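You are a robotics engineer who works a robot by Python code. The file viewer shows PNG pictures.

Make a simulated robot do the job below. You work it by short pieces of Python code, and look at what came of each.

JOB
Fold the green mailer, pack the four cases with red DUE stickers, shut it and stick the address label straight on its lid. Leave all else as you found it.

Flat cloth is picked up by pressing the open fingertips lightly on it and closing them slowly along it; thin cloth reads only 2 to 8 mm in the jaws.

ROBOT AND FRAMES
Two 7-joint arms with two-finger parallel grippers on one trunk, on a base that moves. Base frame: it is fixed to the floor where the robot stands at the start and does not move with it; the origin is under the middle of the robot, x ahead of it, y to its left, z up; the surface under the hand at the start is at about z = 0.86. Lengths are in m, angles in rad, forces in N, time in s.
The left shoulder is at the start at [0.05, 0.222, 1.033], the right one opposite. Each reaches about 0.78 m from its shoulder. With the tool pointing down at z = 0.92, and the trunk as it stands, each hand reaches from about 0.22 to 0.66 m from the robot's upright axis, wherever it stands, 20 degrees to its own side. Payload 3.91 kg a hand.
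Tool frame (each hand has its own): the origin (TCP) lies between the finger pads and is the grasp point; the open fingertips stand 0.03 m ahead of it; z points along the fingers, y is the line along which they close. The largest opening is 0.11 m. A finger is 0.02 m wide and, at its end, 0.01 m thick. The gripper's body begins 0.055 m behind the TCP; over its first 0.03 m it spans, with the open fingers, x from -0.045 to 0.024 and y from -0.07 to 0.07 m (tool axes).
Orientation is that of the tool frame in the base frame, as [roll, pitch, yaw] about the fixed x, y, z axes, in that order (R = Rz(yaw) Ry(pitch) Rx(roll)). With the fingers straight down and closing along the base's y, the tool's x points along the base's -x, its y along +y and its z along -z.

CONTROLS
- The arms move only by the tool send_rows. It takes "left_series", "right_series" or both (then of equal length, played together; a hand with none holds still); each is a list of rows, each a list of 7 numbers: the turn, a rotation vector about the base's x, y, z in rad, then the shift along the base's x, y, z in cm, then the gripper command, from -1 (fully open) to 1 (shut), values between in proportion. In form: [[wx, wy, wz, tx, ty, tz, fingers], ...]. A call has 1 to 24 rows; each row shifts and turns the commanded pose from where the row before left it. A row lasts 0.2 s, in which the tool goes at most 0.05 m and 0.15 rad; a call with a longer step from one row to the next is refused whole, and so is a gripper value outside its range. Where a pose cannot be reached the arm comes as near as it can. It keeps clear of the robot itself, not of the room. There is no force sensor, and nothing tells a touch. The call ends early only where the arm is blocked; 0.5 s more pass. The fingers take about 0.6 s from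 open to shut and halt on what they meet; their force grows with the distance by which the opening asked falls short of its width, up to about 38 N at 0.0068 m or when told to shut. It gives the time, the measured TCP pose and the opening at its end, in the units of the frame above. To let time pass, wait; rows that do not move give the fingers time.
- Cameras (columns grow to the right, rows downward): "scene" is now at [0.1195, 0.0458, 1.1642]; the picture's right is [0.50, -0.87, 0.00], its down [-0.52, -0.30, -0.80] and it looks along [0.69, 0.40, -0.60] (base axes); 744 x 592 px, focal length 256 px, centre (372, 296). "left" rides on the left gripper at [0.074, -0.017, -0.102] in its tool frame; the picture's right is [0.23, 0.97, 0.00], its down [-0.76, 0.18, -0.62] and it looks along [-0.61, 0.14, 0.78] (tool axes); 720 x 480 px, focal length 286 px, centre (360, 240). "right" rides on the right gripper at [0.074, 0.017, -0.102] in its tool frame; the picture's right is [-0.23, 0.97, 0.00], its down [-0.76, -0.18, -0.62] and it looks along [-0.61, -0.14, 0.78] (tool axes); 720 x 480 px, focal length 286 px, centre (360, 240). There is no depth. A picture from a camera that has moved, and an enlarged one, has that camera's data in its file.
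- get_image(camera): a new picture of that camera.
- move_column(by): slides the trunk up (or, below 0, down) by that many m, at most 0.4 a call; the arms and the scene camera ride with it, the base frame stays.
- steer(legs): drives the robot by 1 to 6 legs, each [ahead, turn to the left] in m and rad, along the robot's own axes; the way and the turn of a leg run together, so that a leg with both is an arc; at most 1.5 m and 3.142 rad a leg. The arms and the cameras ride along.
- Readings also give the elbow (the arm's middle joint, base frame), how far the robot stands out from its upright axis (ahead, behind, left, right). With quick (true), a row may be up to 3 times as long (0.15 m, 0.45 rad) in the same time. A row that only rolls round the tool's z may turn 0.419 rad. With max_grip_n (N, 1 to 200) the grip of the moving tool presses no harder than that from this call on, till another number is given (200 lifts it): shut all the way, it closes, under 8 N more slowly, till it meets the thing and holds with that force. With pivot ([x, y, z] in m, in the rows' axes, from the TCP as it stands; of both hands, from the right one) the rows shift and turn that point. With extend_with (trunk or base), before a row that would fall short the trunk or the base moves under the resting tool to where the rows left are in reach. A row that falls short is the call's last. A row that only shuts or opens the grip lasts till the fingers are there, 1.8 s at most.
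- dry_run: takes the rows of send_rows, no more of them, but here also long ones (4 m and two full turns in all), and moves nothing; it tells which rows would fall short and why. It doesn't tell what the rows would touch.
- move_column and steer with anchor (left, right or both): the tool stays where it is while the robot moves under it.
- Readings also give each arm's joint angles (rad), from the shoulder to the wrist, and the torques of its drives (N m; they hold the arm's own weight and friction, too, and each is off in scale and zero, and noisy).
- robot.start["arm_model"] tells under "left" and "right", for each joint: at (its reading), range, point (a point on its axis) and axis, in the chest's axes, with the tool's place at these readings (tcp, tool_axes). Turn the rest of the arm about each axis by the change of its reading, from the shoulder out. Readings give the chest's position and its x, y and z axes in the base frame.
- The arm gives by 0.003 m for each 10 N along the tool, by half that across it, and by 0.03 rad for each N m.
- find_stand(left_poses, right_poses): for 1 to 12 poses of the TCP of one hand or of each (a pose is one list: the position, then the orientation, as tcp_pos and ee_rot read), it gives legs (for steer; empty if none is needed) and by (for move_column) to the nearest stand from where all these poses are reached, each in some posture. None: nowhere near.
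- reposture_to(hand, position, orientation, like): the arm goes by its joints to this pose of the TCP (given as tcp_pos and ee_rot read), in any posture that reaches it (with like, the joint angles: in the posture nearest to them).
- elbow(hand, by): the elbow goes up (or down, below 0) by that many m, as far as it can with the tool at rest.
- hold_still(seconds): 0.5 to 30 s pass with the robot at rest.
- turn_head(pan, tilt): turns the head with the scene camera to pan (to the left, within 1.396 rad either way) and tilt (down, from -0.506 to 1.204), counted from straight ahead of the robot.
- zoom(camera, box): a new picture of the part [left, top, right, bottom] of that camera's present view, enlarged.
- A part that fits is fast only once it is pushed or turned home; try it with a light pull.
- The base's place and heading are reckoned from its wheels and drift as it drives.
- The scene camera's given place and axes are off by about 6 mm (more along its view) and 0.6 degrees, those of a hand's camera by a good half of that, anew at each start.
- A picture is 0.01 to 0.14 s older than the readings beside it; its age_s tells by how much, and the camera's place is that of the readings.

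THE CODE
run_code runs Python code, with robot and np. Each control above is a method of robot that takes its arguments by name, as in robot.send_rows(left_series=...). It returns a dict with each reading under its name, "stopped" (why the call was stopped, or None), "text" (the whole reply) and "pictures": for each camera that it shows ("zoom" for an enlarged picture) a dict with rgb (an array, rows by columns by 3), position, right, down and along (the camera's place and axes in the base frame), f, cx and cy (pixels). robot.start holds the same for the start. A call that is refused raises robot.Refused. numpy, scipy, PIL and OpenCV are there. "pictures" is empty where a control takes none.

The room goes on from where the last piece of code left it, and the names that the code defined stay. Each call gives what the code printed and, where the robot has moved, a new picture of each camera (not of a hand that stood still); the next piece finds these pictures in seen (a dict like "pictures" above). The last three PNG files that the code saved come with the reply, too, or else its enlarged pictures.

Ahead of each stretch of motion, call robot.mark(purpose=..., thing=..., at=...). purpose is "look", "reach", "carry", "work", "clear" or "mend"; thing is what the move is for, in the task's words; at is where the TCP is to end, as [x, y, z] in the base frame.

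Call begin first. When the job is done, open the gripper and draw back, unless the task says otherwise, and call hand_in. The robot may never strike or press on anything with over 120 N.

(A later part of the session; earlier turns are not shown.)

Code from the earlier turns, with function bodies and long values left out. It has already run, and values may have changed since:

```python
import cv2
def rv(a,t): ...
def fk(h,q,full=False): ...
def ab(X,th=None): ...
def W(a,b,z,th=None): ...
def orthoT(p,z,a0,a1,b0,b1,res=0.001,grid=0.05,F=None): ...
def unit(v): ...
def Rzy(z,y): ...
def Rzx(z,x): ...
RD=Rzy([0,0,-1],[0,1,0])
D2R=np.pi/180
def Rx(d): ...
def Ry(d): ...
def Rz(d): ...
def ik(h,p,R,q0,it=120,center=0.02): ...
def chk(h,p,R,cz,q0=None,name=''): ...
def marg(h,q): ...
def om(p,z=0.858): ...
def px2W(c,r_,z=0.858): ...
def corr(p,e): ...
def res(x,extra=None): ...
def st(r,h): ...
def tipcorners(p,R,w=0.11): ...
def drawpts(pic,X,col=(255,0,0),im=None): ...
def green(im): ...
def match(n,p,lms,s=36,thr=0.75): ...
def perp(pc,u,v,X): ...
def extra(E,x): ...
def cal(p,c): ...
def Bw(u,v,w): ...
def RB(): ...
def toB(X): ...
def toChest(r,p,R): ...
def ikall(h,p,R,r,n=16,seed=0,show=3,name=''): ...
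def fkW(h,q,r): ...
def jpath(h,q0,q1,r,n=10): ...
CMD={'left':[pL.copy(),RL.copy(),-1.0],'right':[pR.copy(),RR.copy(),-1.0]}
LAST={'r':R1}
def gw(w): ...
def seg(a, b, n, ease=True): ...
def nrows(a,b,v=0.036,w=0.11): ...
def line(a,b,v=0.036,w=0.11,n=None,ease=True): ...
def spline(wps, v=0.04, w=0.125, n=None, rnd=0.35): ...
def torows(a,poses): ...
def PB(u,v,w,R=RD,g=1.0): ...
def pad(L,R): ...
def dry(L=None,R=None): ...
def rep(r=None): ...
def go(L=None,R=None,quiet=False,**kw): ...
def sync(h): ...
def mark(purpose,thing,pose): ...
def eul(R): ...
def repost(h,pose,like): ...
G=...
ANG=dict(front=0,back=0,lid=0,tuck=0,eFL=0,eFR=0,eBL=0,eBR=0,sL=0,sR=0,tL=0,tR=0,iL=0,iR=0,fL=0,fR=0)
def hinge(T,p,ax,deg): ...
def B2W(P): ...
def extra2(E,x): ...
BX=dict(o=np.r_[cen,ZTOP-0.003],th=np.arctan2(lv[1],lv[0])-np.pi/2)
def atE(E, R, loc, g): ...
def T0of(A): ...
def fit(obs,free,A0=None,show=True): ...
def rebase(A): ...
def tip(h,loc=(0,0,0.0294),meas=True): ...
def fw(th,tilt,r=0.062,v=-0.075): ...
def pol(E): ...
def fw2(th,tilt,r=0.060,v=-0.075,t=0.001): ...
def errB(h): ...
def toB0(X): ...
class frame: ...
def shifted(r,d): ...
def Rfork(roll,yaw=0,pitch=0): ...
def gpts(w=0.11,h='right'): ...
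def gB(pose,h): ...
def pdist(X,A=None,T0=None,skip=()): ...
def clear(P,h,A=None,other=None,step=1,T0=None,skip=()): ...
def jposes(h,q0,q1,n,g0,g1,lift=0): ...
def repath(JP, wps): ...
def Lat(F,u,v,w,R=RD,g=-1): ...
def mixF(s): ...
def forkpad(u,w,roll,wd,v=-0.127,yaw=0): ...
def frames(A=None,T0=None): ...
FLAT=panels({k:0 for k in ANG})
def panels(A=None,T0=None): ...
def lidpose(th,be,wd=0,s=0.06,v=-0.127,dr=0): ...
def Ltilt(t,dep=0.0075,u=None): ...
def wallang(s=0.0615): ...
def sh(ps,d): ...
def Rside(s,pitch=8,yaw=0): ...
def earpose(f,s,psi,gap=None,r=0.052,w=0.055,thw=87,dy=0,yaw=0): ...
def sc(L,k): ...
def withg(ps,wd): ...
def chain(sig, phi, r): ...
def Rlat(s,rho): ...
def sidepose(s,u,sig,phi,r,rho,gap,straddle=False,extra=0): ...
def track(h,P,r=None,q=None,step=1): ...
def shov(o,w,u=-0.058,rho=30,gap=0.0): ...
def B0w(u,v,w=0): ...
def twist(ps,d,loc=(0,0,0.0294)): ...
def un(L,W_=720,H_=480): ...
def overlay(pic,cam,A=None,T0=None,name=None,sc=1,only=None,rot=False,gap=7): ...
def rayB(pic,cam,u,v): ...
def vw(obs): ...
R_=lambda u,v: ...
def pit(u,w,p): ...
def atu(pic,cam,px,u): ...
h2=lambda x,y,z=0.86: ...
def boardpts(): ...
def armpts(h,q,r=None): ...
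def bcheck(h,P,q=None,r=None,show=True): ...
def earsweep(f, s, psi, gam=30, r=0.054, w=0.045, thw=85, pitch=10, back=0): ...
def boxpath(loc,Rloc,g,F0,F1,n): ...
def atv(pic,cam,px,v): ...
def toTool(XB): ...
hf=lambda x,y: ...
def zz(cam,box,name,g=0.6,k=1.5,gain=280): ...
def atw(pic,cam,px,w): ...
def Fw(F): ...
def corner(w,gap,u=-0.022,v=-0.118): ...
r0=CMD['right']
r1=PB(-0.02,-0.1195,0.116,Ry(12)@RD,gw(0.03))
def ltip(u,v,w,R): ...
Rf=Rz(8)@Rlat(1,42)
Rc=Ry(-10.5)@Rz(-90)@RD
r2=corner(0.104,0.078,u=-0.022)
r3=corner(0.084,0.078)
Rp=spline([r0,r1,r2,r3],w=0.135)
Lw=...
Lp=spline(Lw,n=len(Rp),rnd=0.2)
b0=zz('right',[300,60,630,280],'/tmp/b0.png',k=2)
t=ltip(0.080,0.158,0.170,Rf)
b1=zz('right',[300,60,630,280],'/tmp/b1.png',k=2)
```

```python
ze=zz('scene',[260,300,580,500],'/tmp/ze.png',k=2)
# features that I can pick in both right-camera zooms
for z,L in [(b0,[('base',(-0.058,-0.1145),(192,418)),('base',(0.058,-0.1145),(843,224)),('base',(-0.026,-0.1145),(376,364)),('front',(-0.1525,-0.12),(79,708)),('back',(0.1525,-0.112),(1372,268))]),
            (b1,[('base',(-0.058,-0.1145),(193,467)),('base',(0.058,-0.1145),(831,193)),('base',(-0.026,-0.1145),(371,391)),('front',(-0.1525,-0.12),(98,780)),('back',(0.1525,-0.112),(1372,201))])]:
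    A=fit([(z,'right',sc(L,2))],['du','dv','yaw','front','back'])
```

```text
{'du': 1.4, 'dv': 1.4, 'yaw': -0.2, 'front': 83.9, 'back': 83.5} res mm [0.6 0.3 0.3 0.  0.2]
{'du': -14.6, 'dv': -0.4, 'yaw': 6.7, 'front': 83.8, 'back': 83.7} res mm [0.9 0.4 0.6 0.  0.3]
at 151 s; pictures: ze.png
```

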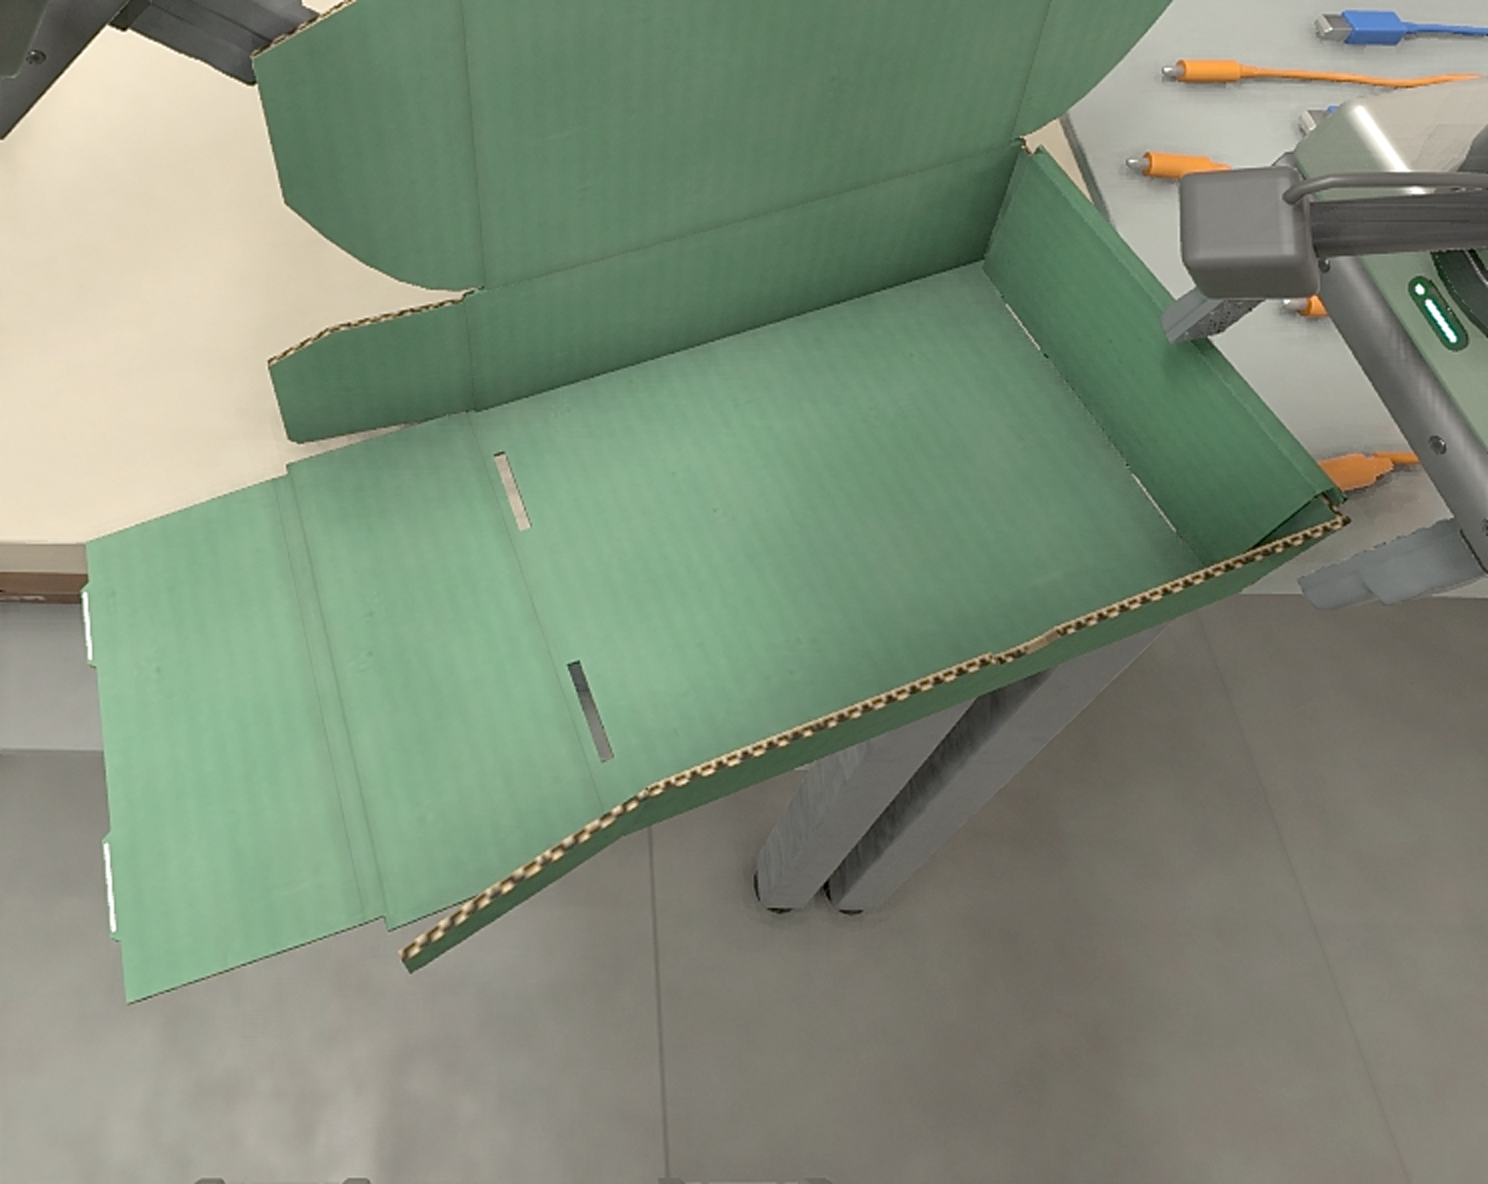

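```python
rebase(A); print(ab(BX['o']),BX['th']/D2R); rep()
c1=corner(0.0805,0.078,u=-0.020); c2=corner(0.0738,0.078,u=-0.020)
mark('work','right inner wall of the mailer',c2)
go(None,line(CMD['right'],c1,n=2)+line(c1,c2,n=2))
t=sh(CMD['left'],(-0.034,0,0.002))
Rp=[c2,c2,corner(0.0738,0.072,u=-0.020),corner(0.0738,0.0665,u=-0.020),corner(0.0738,0.0615,u=-0.020)]
go(line(CMD['left'],t,n=5),Rp)
b2=zz('right',[270,40,630,280],'/tmp/b1.png',k=2)
```

```text
[0.4289 0.0257 0.8602] 33.863580930787684
l B [0.113  0.1654 0.1919] err mm [ 0.9 -0.5  0.1] rot [ 0.006  0.003 -0.001] w 0.0001 q [ 1.4   0.94 -1.33  2.18  1.55 -0.98  1.56] tq [8.16, 0.74, 10.12, 0.82, 0.24, 0.61, 0.04]
r B [-0.0626 -0.1109  0.1058] err mm [ 1.9 -0.1 -0. ] rot [0.004 0.002 0.003] w 0.0772 q [ 1.09  1.3  -1.19  2.44 -1.86  1.5  -0.66] tq [7.46, 2.46, 4.37, 1.05, -0.11, -0.14, -0.11]
l B [0.1126 0.1655 0.1923] err mm [ 0.5 -0.5  0.5] rot [ 0.003  0.002 -0.002] w 0.0001 q [ 1.4   0.94 -1.33  2.17  1.55 -0.98  1.56] tq [7.78, -0.35, 9.68, 0.59, 0.12, 0.69, 0.04]
r B [-0.0617 -0.1175  0.0983] err mm [2.  0.5 2.7] rot [ 0.002 -0.007 -0.002] w 0.0772 q [ 1.07  1.33 -1.2   2.41 -1.87  1.44 -0.82] tq [4.89, 2.64, 2.59, 0.96, 0.03, -0.17, -0.09]
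l B [0.078  0.1663 0.1949] err mm [-0.1  0.4  1.1] rot [ 0.005  0.002 -0.001] w 0.0001 q [ 1.4   0.94 -1.33  2.29  1.48 -0.99  1.7 ] tq [8.01, -0.27, 9.41, 0.43, 0.15, 0.57, 0.07]
r B [-0.0552 -0.1184  0.1007] err mm [ 0.4 -0.4  3.6] rot [ 0.002 -0.004  0.006] w 0.0618 q [ 1.12  1.31 -1.24  2.39 -1.86  1.44 -0.83] tq [5.44, 1.5, 2.96, -0.36, -0.23, -0.25, -0.03]
at 153 s; pictures: scene, right, left, b1.png
```

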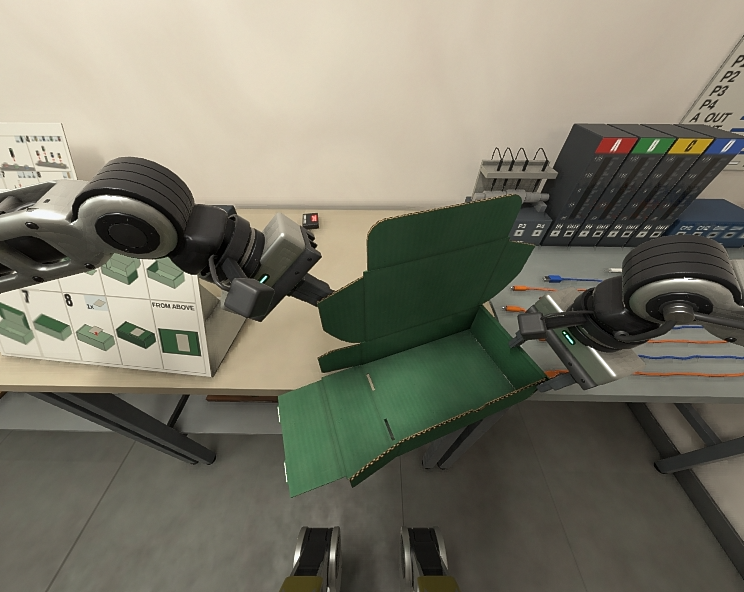

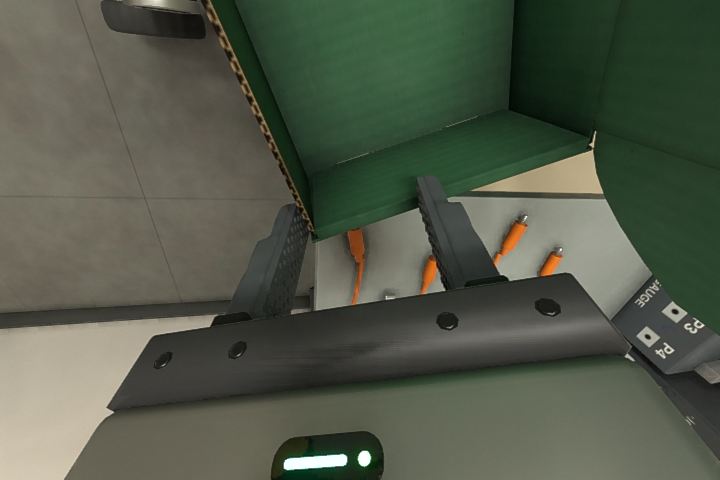

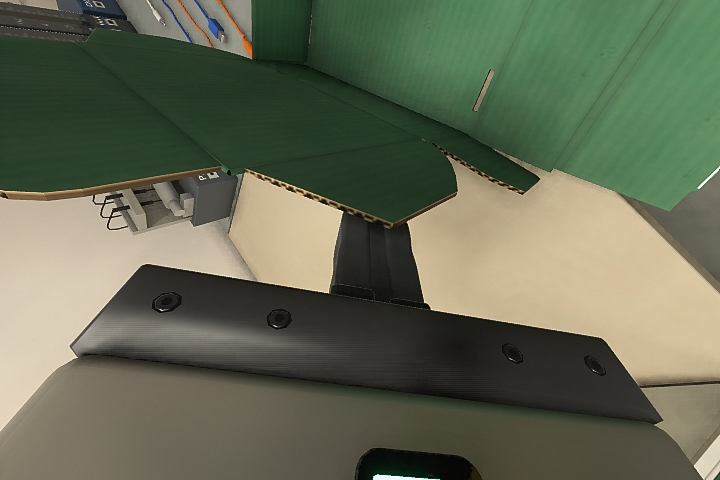

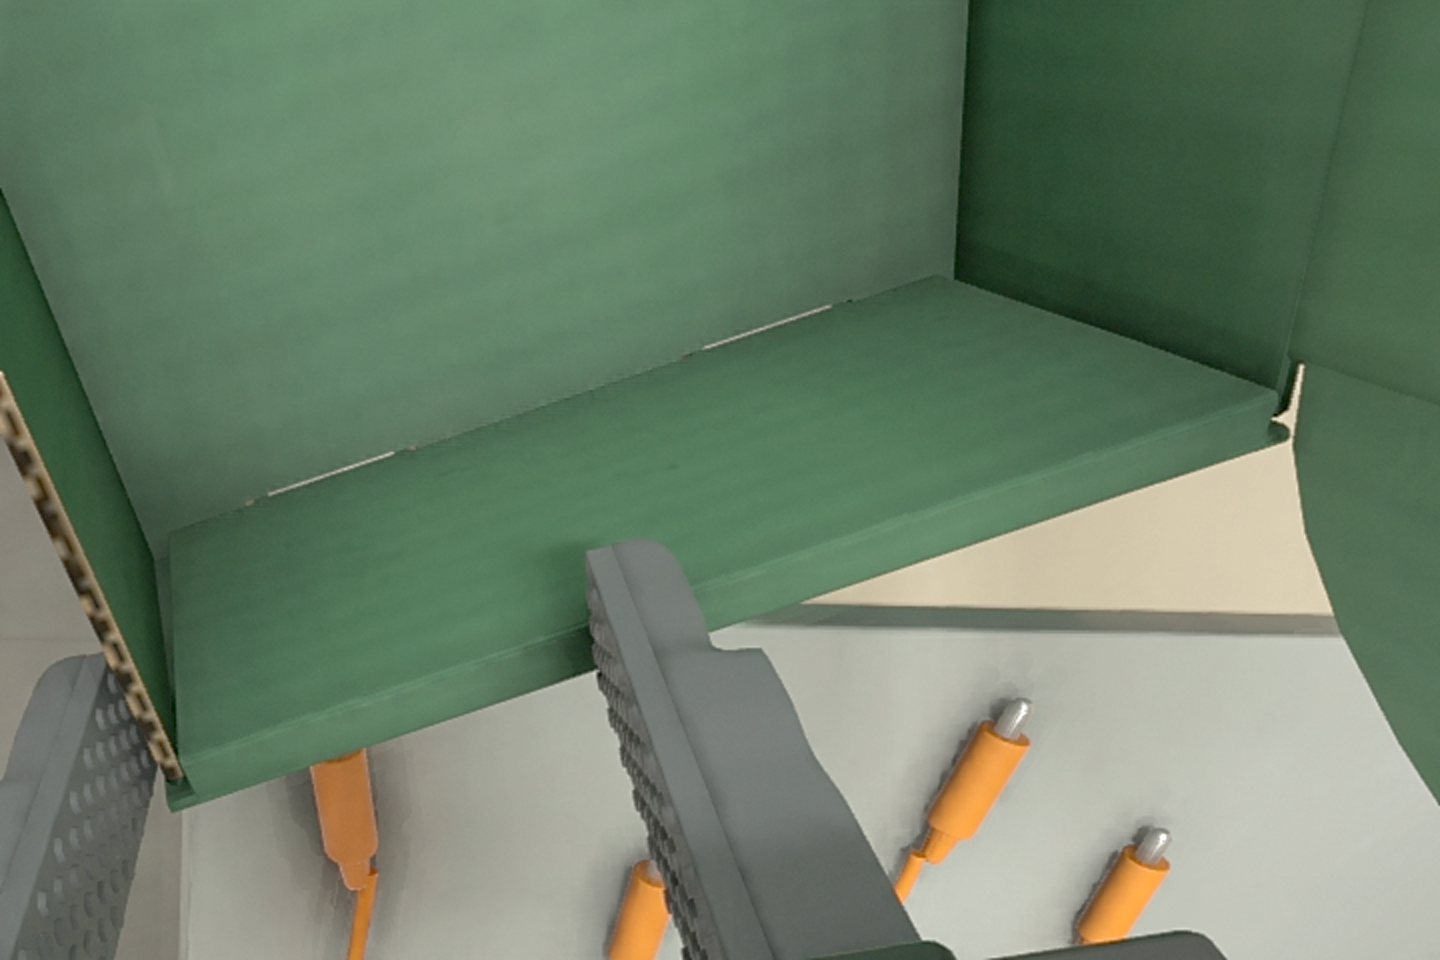

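```python
t0=zz('right',[420,110,500,140],'/tmp/t0.png',k=1.5)
c3=corner(0.0635,0.0615,u=-0.020)
go(None,line(CMD['right'],c3,n=4)+[c3])
print(tip('right',(0,LAST['r']['right_grip_width']/2,0.0294)))
b3=zz('right',[270,40,630,280],'/tmp/b1.png',k=2)
t1=zz('right',[420,110,500,140],'/tmp/t1.png',k=1.5)
```

```text
l B [0.0779 0.1669 0.1957] err mm [-0.2  1.   1.9] rot [ 0.001  0.001 -0.003] w 0.0001 q [ 1.4   0.95 -1.33  2.29  1.48 -0.99  1.7 ] tq [7.5, 0.46, 9.43, 0.83, 0.15, 0.68, -0.03]
r B [-0.0559 -0.1172  0.0971] err mm [-0.3  0.8 10.3] rot [-0.003 -0.03   0.003] w 0.0622 q [ 1.1   1.32 -1.24  2.4  -1.89  1.41 -0.82] tq [-0.11, 1.49, -1.65, -2.13, -0.1, -0.15, -0.1]
[-0.0193 -0.1171  0.075 ]
at 154 s; pictures: scene, t0.png, b1.png, t1.png
```

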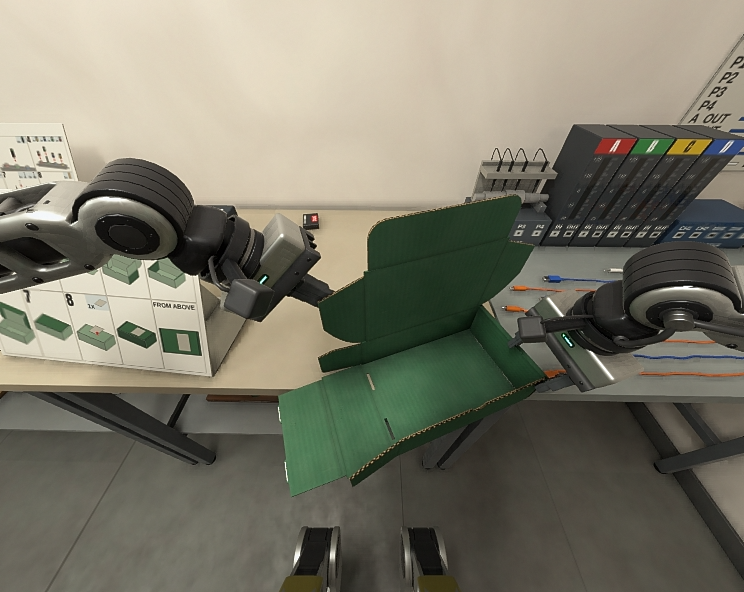

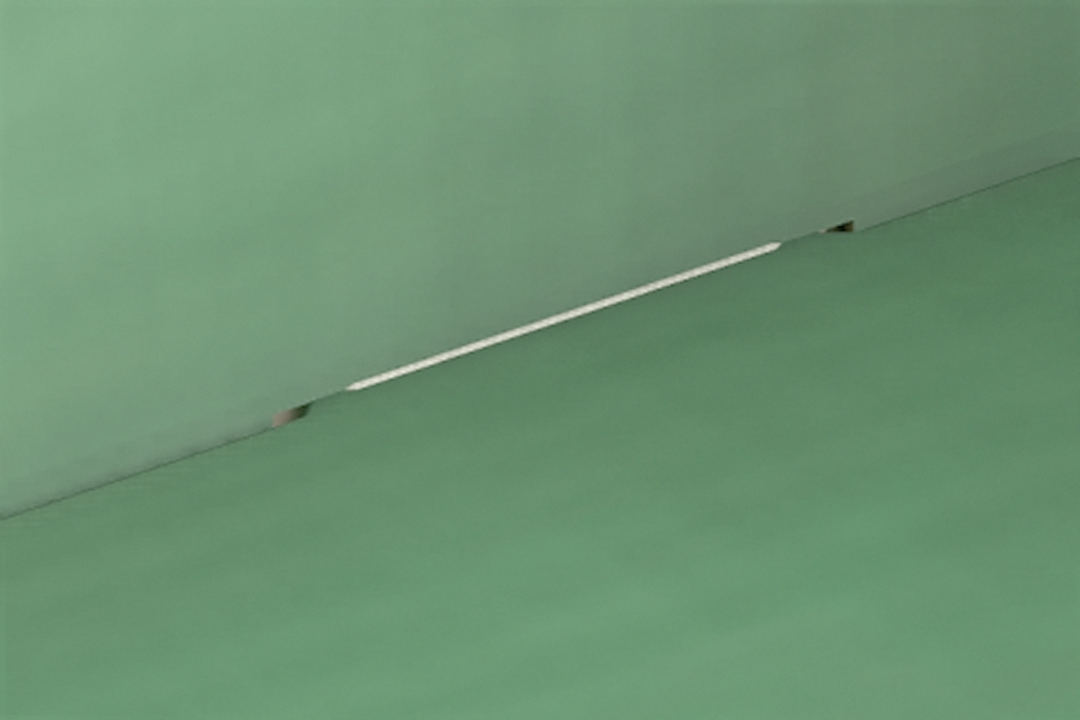

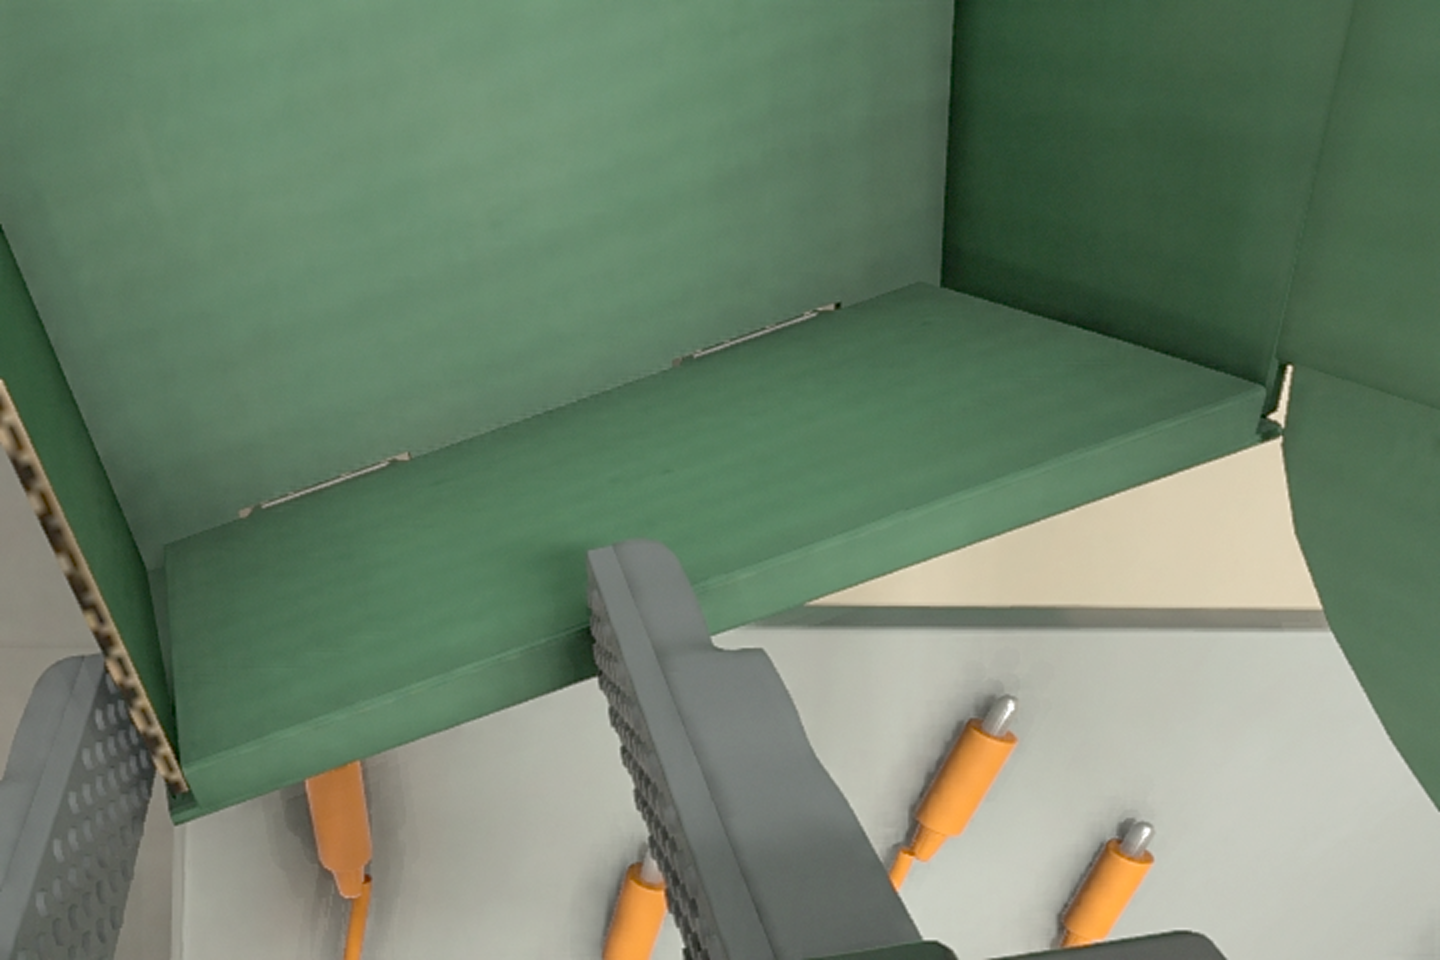

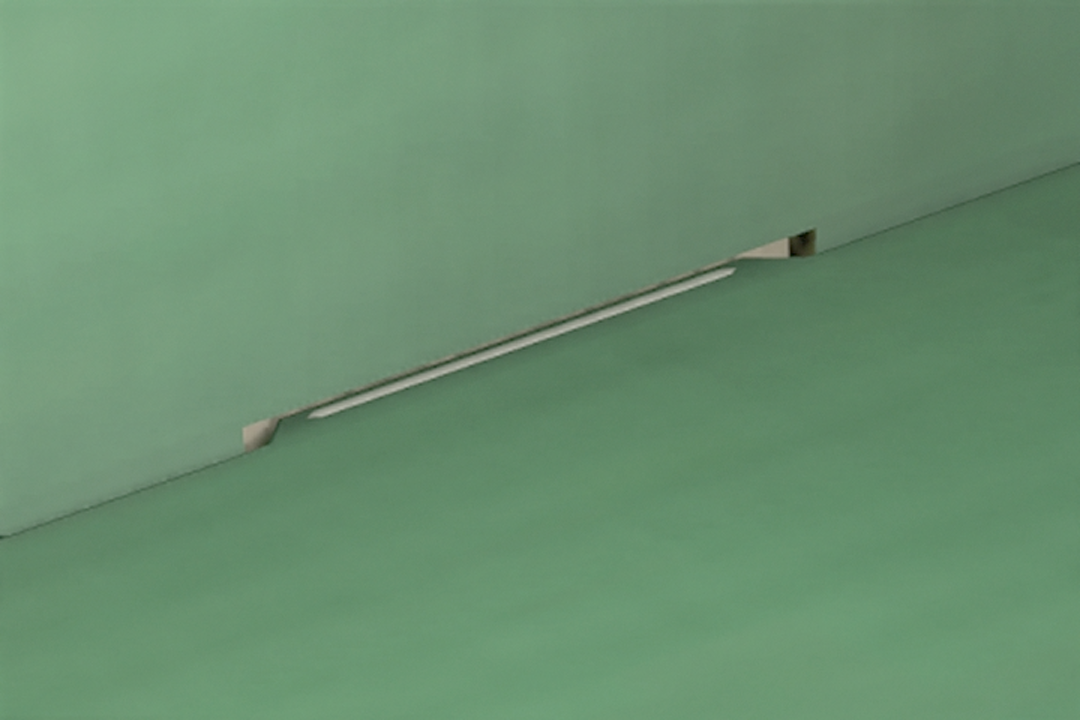

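```python
c4=corner(0.0785,0.0615,u=-0.020)
go(None,line(CMD['right'],c4,n=3))
print(tip('right',(0,LAST['r']['right_grip_width']/2,0.0294)))
b4=zz('right',[270,40,630,280],'/tmp/b1.png',k=2)
t2=zz('right',[420,110,500,140],'/tmp/t1.png',k=1.5)
```

```text
l B [0.0794 0.1656 0.196 ] err mm [ 1.3 -0.4  2.2] rot [ 0.004  0.002 -0.003] w 0.0001 q [ 1.4   0.95 -1.33  2.3   1.48 -0.99  1.7 ] tq [7.48, -0.07, 9.17, 0.51, -0.01, 0.68, 0.02]
r B [-0.0537 -0.1184  0.1003] err mm [ 1.9 -0.4 -1.5] rot [0.004 0.001 0.002] w 0.0613 q [ 1.12  1.3  -1.23  2.39 -1.85  1.45 -0.83] tq [7.83, 2.22, 4.43, 0.74, -0.01, -0.05, -0.06]
[-0.0183 -0.1182  0.077 ]
at 155 s; pictures: scene, b1.png, t1.png
```

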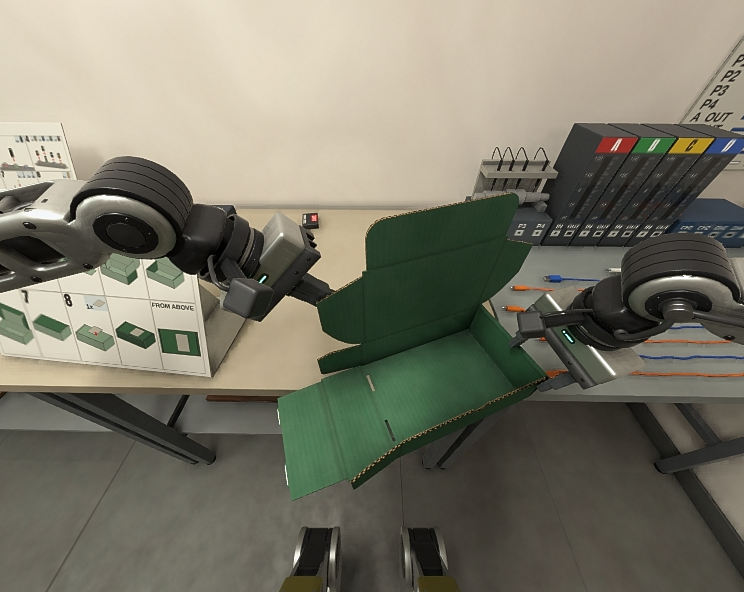

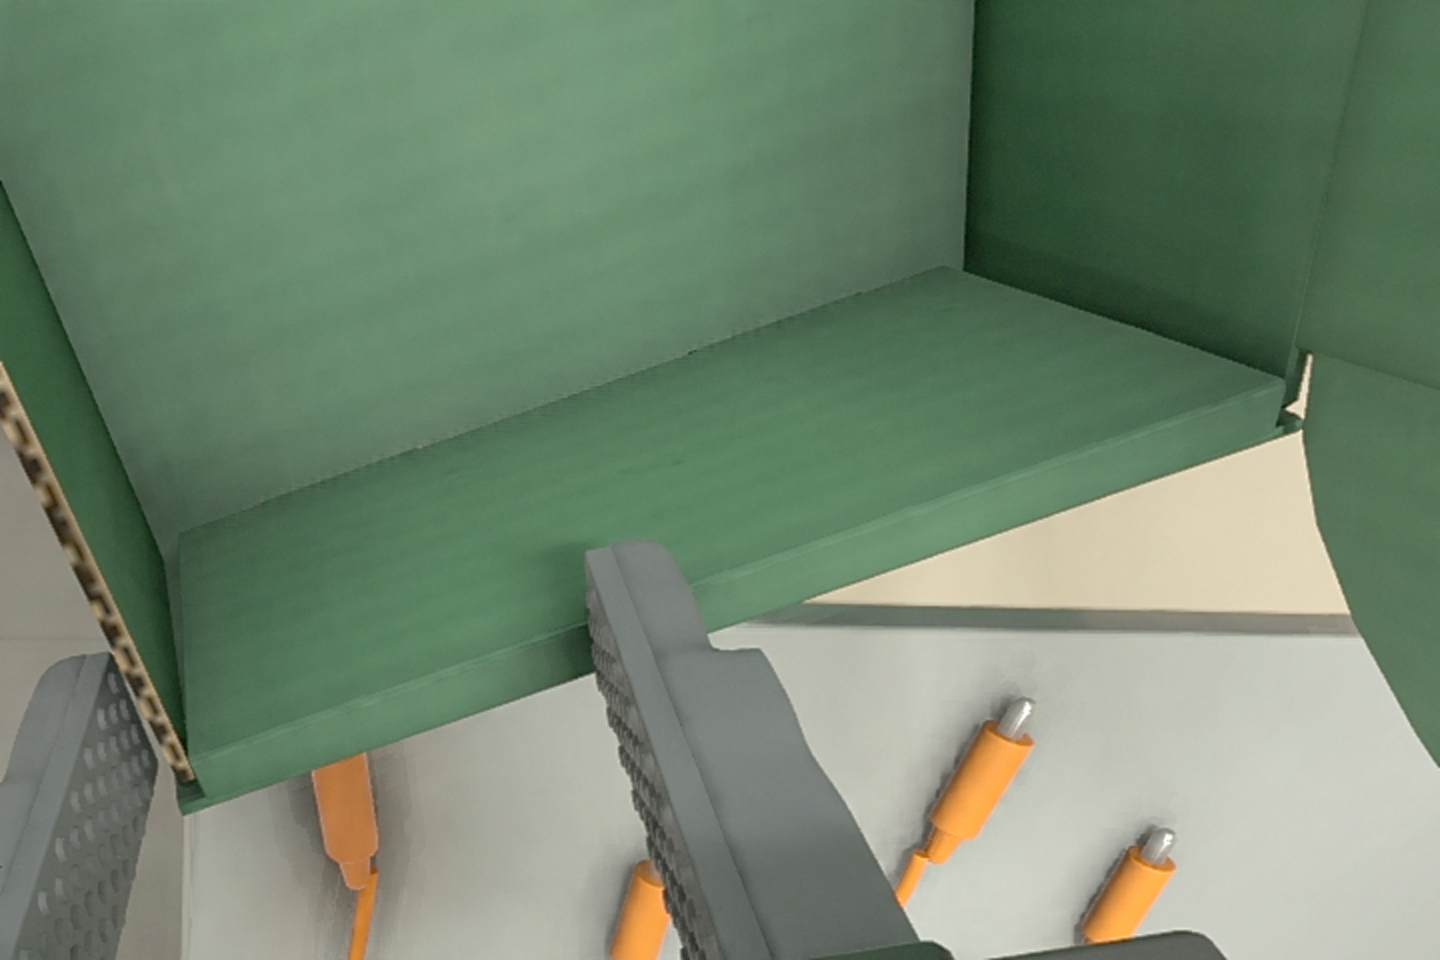

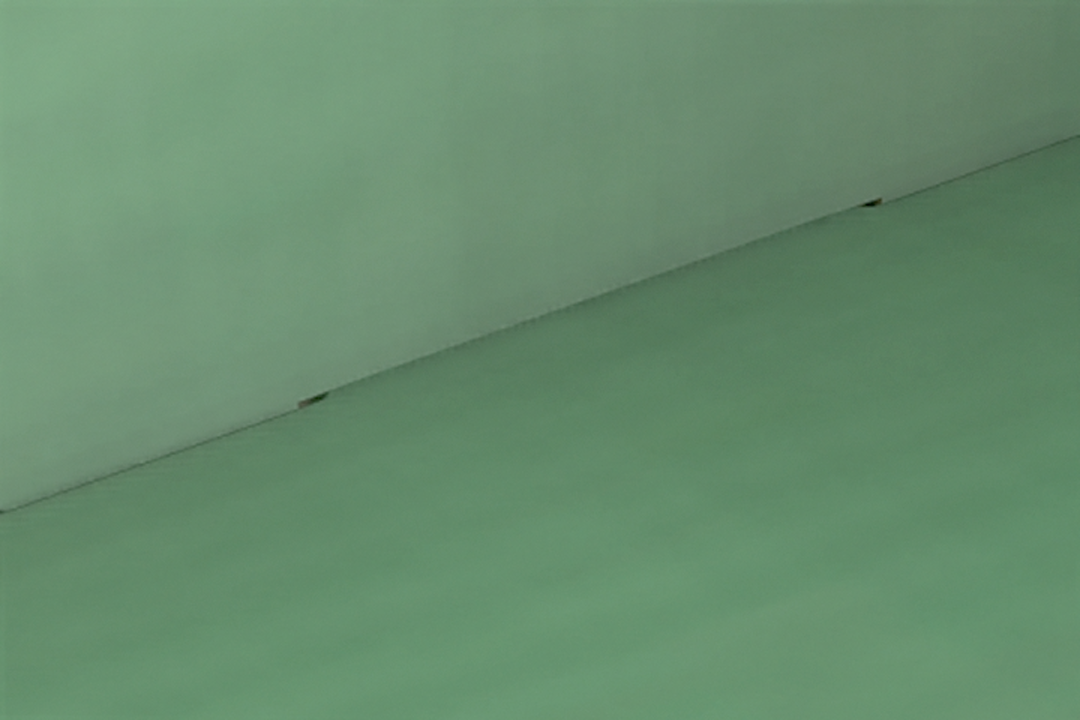

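```python
A=fit([(b4,'right',sc([('base',(0.058,-0.1145),(861,293)),('base',(0.026,-0.1145),(686,353)),('base',(-0.026,-0.1145),(429,444)),('base',(-0.077,-0.1185),(165,559)),('front',(-0.1525,-0.12),(194,778)),('back',(0.1525,-0.112),(1298,349))],2))],['du','dv','yaw','front','back'])
rebase(A); ANG.update(tR=88,iR=92,front=85,back=85,lid=0); print(ab(BX['o']),BX['th']/D2R)
# dense surface points of the shut fingers
def fingerpts():
    P=[]
    for z in np.r_[np.arange(0.0294,-0.055,-0.003)]:
        t=np.interp(-z,[-0.0294,-0.024,-0.0055,-0.005,0.042],[0.0085,0.0098,0.0102,0.0148,0.017])
        for x in np.linspace(-0.01,0.01,5):
            for y in(-t,t): P.append([x,y,z])
        for x in(-0.01,0.01):
            for y in np.linspace(-t,t,5): P.append([x,y,z])
    return np.array(P)
FP=fingerpts()
def touch(panel,A,R,loc,side=-1,back=0):
    # pose of the shut hand (orientation R in B) whose fingers just touch the panel's outer (side=-1) or inner face, tip centre over flat point loc
    T=frames(A)[panel]; n=T[:3,2]*side; E=(T@np.r_[loc[0],loc[1],0.0015,1])[:3]
    X=E+(FP-[0,0,0.0294])@R.T; Y=(X-T[:3,3])@T[:3,:3]; poly=(FLAT[panel][:,:2]*1000).astype(np.float32)
    ins=np.array([cv2.pointPolygonTest(poly,(float(y[0]*1000),float(y[1]*1000)),False)>=0 for y in Y])
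    d=((X-E)@n)[ins].min()
    return atE(E+n*(0.0015-d+back),R,(0,0,0.0294),1.0)
def earp(f,psi,R,r=0.056,h=0.036,back=0,wall=86):
    nm='eBL' if f>0 else 'eFL'
    return touch(nm,{nm:psi,'back':wall,'front':wall},R,(f*(G['d']+h),G['ev']+r),-1,back)
F0=dict(o=BX['o'].copy(),th=BX['th']); TGT=dict(o=W(0.453,0.028,0.8602),th=22.5*D2R)
BX.update(TGT)
for gam,rho in[(30,52),(35,55),(25,48)]:
    Rb=Rz(gam)@Rlat(1,rho); psis=[-3,15,35,55,75,95,115,135,155,170]
    P=[earp(1,p,Rb,h=0.030) for p in psis]; print(gam,rho); bcheck('left',P)
    for p,ps_ in zip(psis,P):
        X=gB(ps_,'left'); print('  ',p,np.round(toB(ps_[0]),3),'minw %.3f'%X[:,2].min(),pdist(X,{'eBL':p},skip=('eBL',)))
BX.update(F0)
```

```text
{'du': -2.6, 'dv': -1.2, 'yaw': 2.6, 'front': 90.0, 'back': 89.4} res mm [0.5 1.  1.4 0.8 0.2 0.2]
[0.4268 0.0236 0.8602] 36.479756446588716
30 52
hand-board 0.074 arm-board 0.064 marg 0.22 maxerr 0.0000 [ 0.38  0.38 -0.85  2.07  0.48 -1.08  1.7 ]
   -3 [0.099 0.195 0.047] minw 0.022 (0.015, 'fL', array([0.078, 0.183, 0.136]))
   15 [0.072 0.199 0.049] minw 0.024 (0.021, 'sL', array([0.072, 0.179, 0.024]))
   35 [0.047 0.193 0.051] minw 0.026 (0.023, 'sL', array([0.047, 0.173, 0.026]))
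   55 [0.031 0.183 0.052] minw 0.027 (0.024, 'sL', array([0.048, 0.173, 0.027]))
   75 [0.018 0.167 0.053] minw 0.028 (0.025, 'sL', array([0.018, 0.146, 0.028]))
   95 [0.012 0.146 0.053] minw 0.028 (0.025, 'base', array([0.013, 0.125, 0.028]))
   115 [0.015 0.123 0.053] minw 0.028 (0.025, 'base', array([0.033, 0.113, 0.028]))
   135 [0.023 0.107 0.053] minw 0.028 (0.025, 'base', array([0.023, 0.086, 0.028]))
   155 [0.035 0.094 0.052] minw 0.027 (0.022, 'back', array([0.058, 0.074, 0.041]))
   170 [0.047 0.087 0.051] minw 0.026 (0.01, 'back', array([0.07 , 0.067, 0.04 ]))
35 55
hand-board 0.081 arm-board 0.070 marg 0.19 maxerr 0.0000 [ 0.25  0.31 -0.78  2.1   0.33 -1.07  1.69]
   -3 [0.1   0.194 0.046] minw 0.020 (0.016, 'fL', array([0.078, 0.184, 0.135]))
   15 [0.072 0.199 0.048] minw 0.022 (0.019, 'iL', array([0.003, 0.255, 0.022]))
   35 [0.045 0.193 0.05 ] minw 0.024 (0.021, 'iL', array([-0.023,  0.249,  0.024]))
   55 [0.028 0.182 0.051] minw 0.025 (0.022, 'iL', array([-0.001,  0.266,  0.025]))
   75 [0.016 0.166 0.052] minw 0.026 (0.023, 'iL', array([-0.013,  0.25 ,  0.026]))
   95 [0.01  0.145 0.052] minw 0.026 (0.023, 'tL', array([-0.058,  0.202,  0.026]))
   115 [0.013 0.123 0.052] minw 0.026 (0.023, 'sL', array([-0.056,  0.179,  0.026]))
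   135 [0.022 0.106 0.051] minw 0.026 (0.022, 'eFL', array([-0.075,  0.202,  0.06 ]))
   155 [0.034 0.093 0.051] minw 0.025 (0.022, 'sL', array([-0.035,  0.149,  0.025]))
   170 [0.046 0.087 0.05 ] minw 0.024 (0.01, 'back', array([0.071, 0.068, 0.04 ]))
25 48
hand-board 0.068 arm-board 0.058 marg 0.25 maxerr 0.0000 [ 0.55  0.45 -0.96  2.04  0.64 -1.09  1.72]
   -3 [0.099 0.194 0.049] minw 0.023 (0.011, 'fL', array([0.079, 0.179, 0.138]))
   15 [0.073 0.198 0.051] minw 0.025 (0.022, 'sL', array([0.07 , 0.18 , 0.025]))
   35 [0.05  0.193 0.053] minw 0.026 (0.023, 'sL', array([0.065, 0.183, 0.026]))
   55 [0.033 0.183 0.054] minw 0.027 (0.024, 'sL', array([0.049, 0.173, 0.027]))
   75 [0.021 0.166 0.055] minw 0.028 (0.025, 'sL', array([0.036, 0.156, 0.028]))
   95 [0.015 0.145 0.055] minw 0.029 (0.026, 'sL', array([0.012, 0.127, 0.029]))
   115 [0.018 0.122 0.055] minw 0.028 (0.025, 'base', array([0.034, 0.112, 0.028]))
   135 [0.025 0.107 0.054] minw 0.028 (0.025, 'base', array([0.022, 0.089, 0.028]))
   155 [0.037 0.094 0.054] minw 0.027 (0.019, 'fL', array([0.067, 0.137, 0.107]))
   170 [0.049 0.087 0.053] minw 0.026 (0.007, 'fL', array([0.079, 0.13 , 0.106]))
at 155 s; pictures: none, as the robot has not moved
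```

```python
Rb=Rz(30)@Rlat(1,52)
BX.update(TGT); preB=sh(earp(1,-3,Rb,h=0.030),(0.018,0.03,0.006))
Rh=Ry(-20)@RD
def hook(u,v,w,wd=0.11,R=Rh): return atE([u,v,w],R,(-0.01,0,0.0294),gw(wd))
hk1=hook(0.0775,0.045,0.016)
hold0=hook(0.064,-0.043,0.016,0.09,Ry(-13)@RD); hold1=hook(0.062,-0.043,-0.002,0.09,Ry(-12)@RD)
BX.update(F0)
l0=CMD['left']; l1=sh(l0,(0.042,0.012,-0.003)); l2=sh(l0,(0.062,0.05,-0.04)); l2[1]=preB[1]
Lp=spline([l0,l1,l2,preB],v=0.03)
r0=CMD['right']; r0b=corner(0.0785,0.072,u=-0.020); ra=corner(0.112,0.078,u=-0.012)
rb=PB(0.005,-0.03,0.135,Ry(-14)@Rz(-14)@RD,gw(0.10)); rc=hook(0.055,0.04,0.05); rd=hook(0.066,0.045,0.018)
Rp=[r0,r0,r0b]+spline([r0b,ra,rb,rc,rd],w=0.135)
push=line(rd,hk1,n=5); slide=spline([hk1,hold0,hold1],v=0.028,rnd=0.15)
print(len(Lp),len(Rp)); clear(Lp,'left',step=2); bcheck('left',Lp); clear(Rp,'right',other=Lp,step=2); track('right',Rp+push+slide,step=4)
BX.update(TGT); clear([hk1]+slide,'right',other=[preB],skip=('base',)); clear([preB],'left'); BX.update(F0)
dry(Lp,Rp)
```

```text
9 19
0 [0.109 0.169 0.192] minw 0.165 (0.001, 'fL', array([0.098, 0.155, 0.199])) 
2 [0.138 0.19  0.176] minw 0.149 (0.034, 'fL', array([0.13 , 0.176, 0.183])) 
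4 [0.155 0.209 0.144] minw 0.118 (0.053, 'fL', array([0.131, 0.202, 0.233])) 
6 [0.176 0.196 0.094] minw 0.069 (0.048, 'fL', array([0.102, 0.224, 0.185])) 
8 [0.193 0.184 0.053] minw 0.028 (0.026, 'fL', array([0.077, 0.2  , 0.144])) 
hand-board 0.043 arm-board 0.039 marg 0.22 maxerr 0.0000 [ 0.73  0.96 -1.09  2.    1.05 -0.62  1.59]
0 [-0.058 -0.114  0.102] minw 0.066 (0.0, 'front', array([-0.083, -0.103,  0.067])) hand 0.199
2 [-0.061 -0.118  0.101] minw 0.064 (0.005, 'sR', array([-0.02 , -0.128,  0.078])) hand 0.241
4 [-0.051 -0.111  0.134] minw 0.096 (0.022, 'front', array([-0.085, -0.105,  0.097])) hand 0.238
6 [-0.041 -0.096  0.134] minw 0.095 (0.02, 'front', array([-0.085, -0.103,  0.095])) hand 0.227
8 [-0.029 -0.08   0.134] minw 0.095 (0.022, 'tR', array([-0.061, -0.117,  0.098])) hand 0.235
10 [-0.018 -0.063  0.135] minw 0.096 (0.025, 'tR', array([-0.04, -0.11,  0.1 ])) hand 0.215
12 [-0.006 -0.046  0.135] minw 0.098 (0.031, 'iR', array([-0.016, -0.101,  0.102])) hand 0.195
14 [ 0.007 -0.025  0.13 ] minw 0.095 (0.039, 'iR', array([ 0.01 , -0.085,  0.1  ])) hand 0.170
16 [0.028 0.022 0.09 ] minw 0.057 (0.032, 'back', array([0.05 , 0.084, 0.066])) hand 0.114
18 [0.047 0.045 0.042] minw 0.011 (0.008, 'base', array([ 0.047, -0.01 ,  0.011])) hand 0.093
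0 [ 1.15  1.31 -1.27  2.4  -1.85  1.44 -0.82] m 0.12 e 0.000 0.00
4 [ 1.33  1.3  -1.33  2.39 -1.73  1.49 -0.95] m 0.12 e 0.000 0.00
8 [ 1.49  1.15 -1.5   2.38 -1.76  1.47 -1.28] m 0.13 e 0.000 0.00
12 [ 1.58  0.99 -1.59  2.35 -1.78  1.43 -1.66] m 0.16 e 0.000 0.00
16 [ 1.52  0.71 -1.73  2.29 -2.04  1.35 -1.8 ] m 0.23 e 0.000 0.00
20 [ 1.42  0.57 -1.8   2.11 -2.19  1.3  -1.76] m 0.41 e 0.000 0.00
24 [ 1.45  0.58 -1.8   2.   -2.12  1.28 -1.73] m 0.51 e 0.000 0.00
28 [ 1.4   0.79 -1.77  1.99 -2.01  1.25 -1.97] m 0.52 e 0.000 0.00
0 [0.058 0.045 0.04 ] minw 0.009 (0.001, 'back', array([0.077, 0.109, 0.016])) hand 0.096
1 [0.056 0.027 0.041] minw 0.010 (0.003, 'back', array([ 0.075, -0.026,  0.016])) hand 0.114
2 [0.053 0.006 0.041] minw 0.010 (0.006, 'lid', array([0.081, 0.028, 0.107])) hand 0.136
3 [ 0.051 -0.017  0.042] minw 0.011 (0.006, 'lid', array([ 0.08 , -0.039,  0.107])) hand 0.159
4 [ 0.048 -0.038  0.041] minw 0.010 (0.007, 'lid', array([ 0.079, -0.016,  0.104])) hand 0.180
5 [ 0.046 -0.043  0.025] minw -0.006 (0.002, 'iR', array([ 0.011, -0.113,  0.073])) hand 0.184
0 [0.117 0.225 0.053] minw 0.028 (0.029, 'eBL', array([0.115, 0.208, 0.062])) 
every row is in reach
at 155 s; pictures: scene
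```

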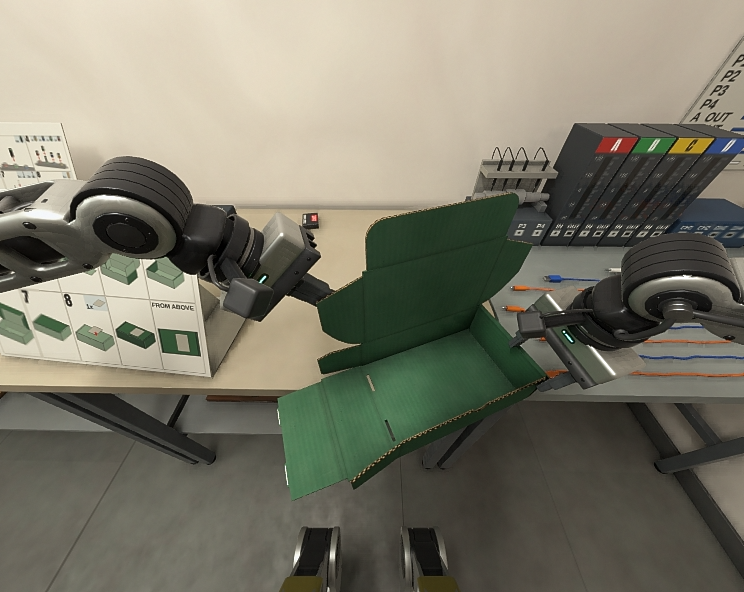

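```python
mark('reach','back wall of the mailer',Rp[-1])
go(Lp,Rp,quiet=True)
mark('carry','green mailer',hk1)
go(None,push)
ze=zz('scene',[250,290,570,490],'/tmp/ze.png',k=2)
```

```text
l B [0.1931 0.1824 0.0525] err mm [-0.2 -1.1 -1. ] rot [ 0.003  0.004 -0.002] w 0.0001 q [ 1.03  1.01 -1.47  1.99  1.01 -0.47  1.76] tq [8.01, 2.0, 9.79, 3.28, 0.08, 0.75, 0.0]
r B [0.0945 0.0236 0.0405] err mm [1.5 0.2 0.3] rot [-0.     0.002  0.003] w 0.1099 q [ 1.16  0.54 -1.48  1.98 -2.28  1.49 -1.84] tq [12.73, -0.57, 5.51, 2.5, -0.29, -0.09, -0.13]
at 162 s; pictures: scene, right, left, ze.png
```

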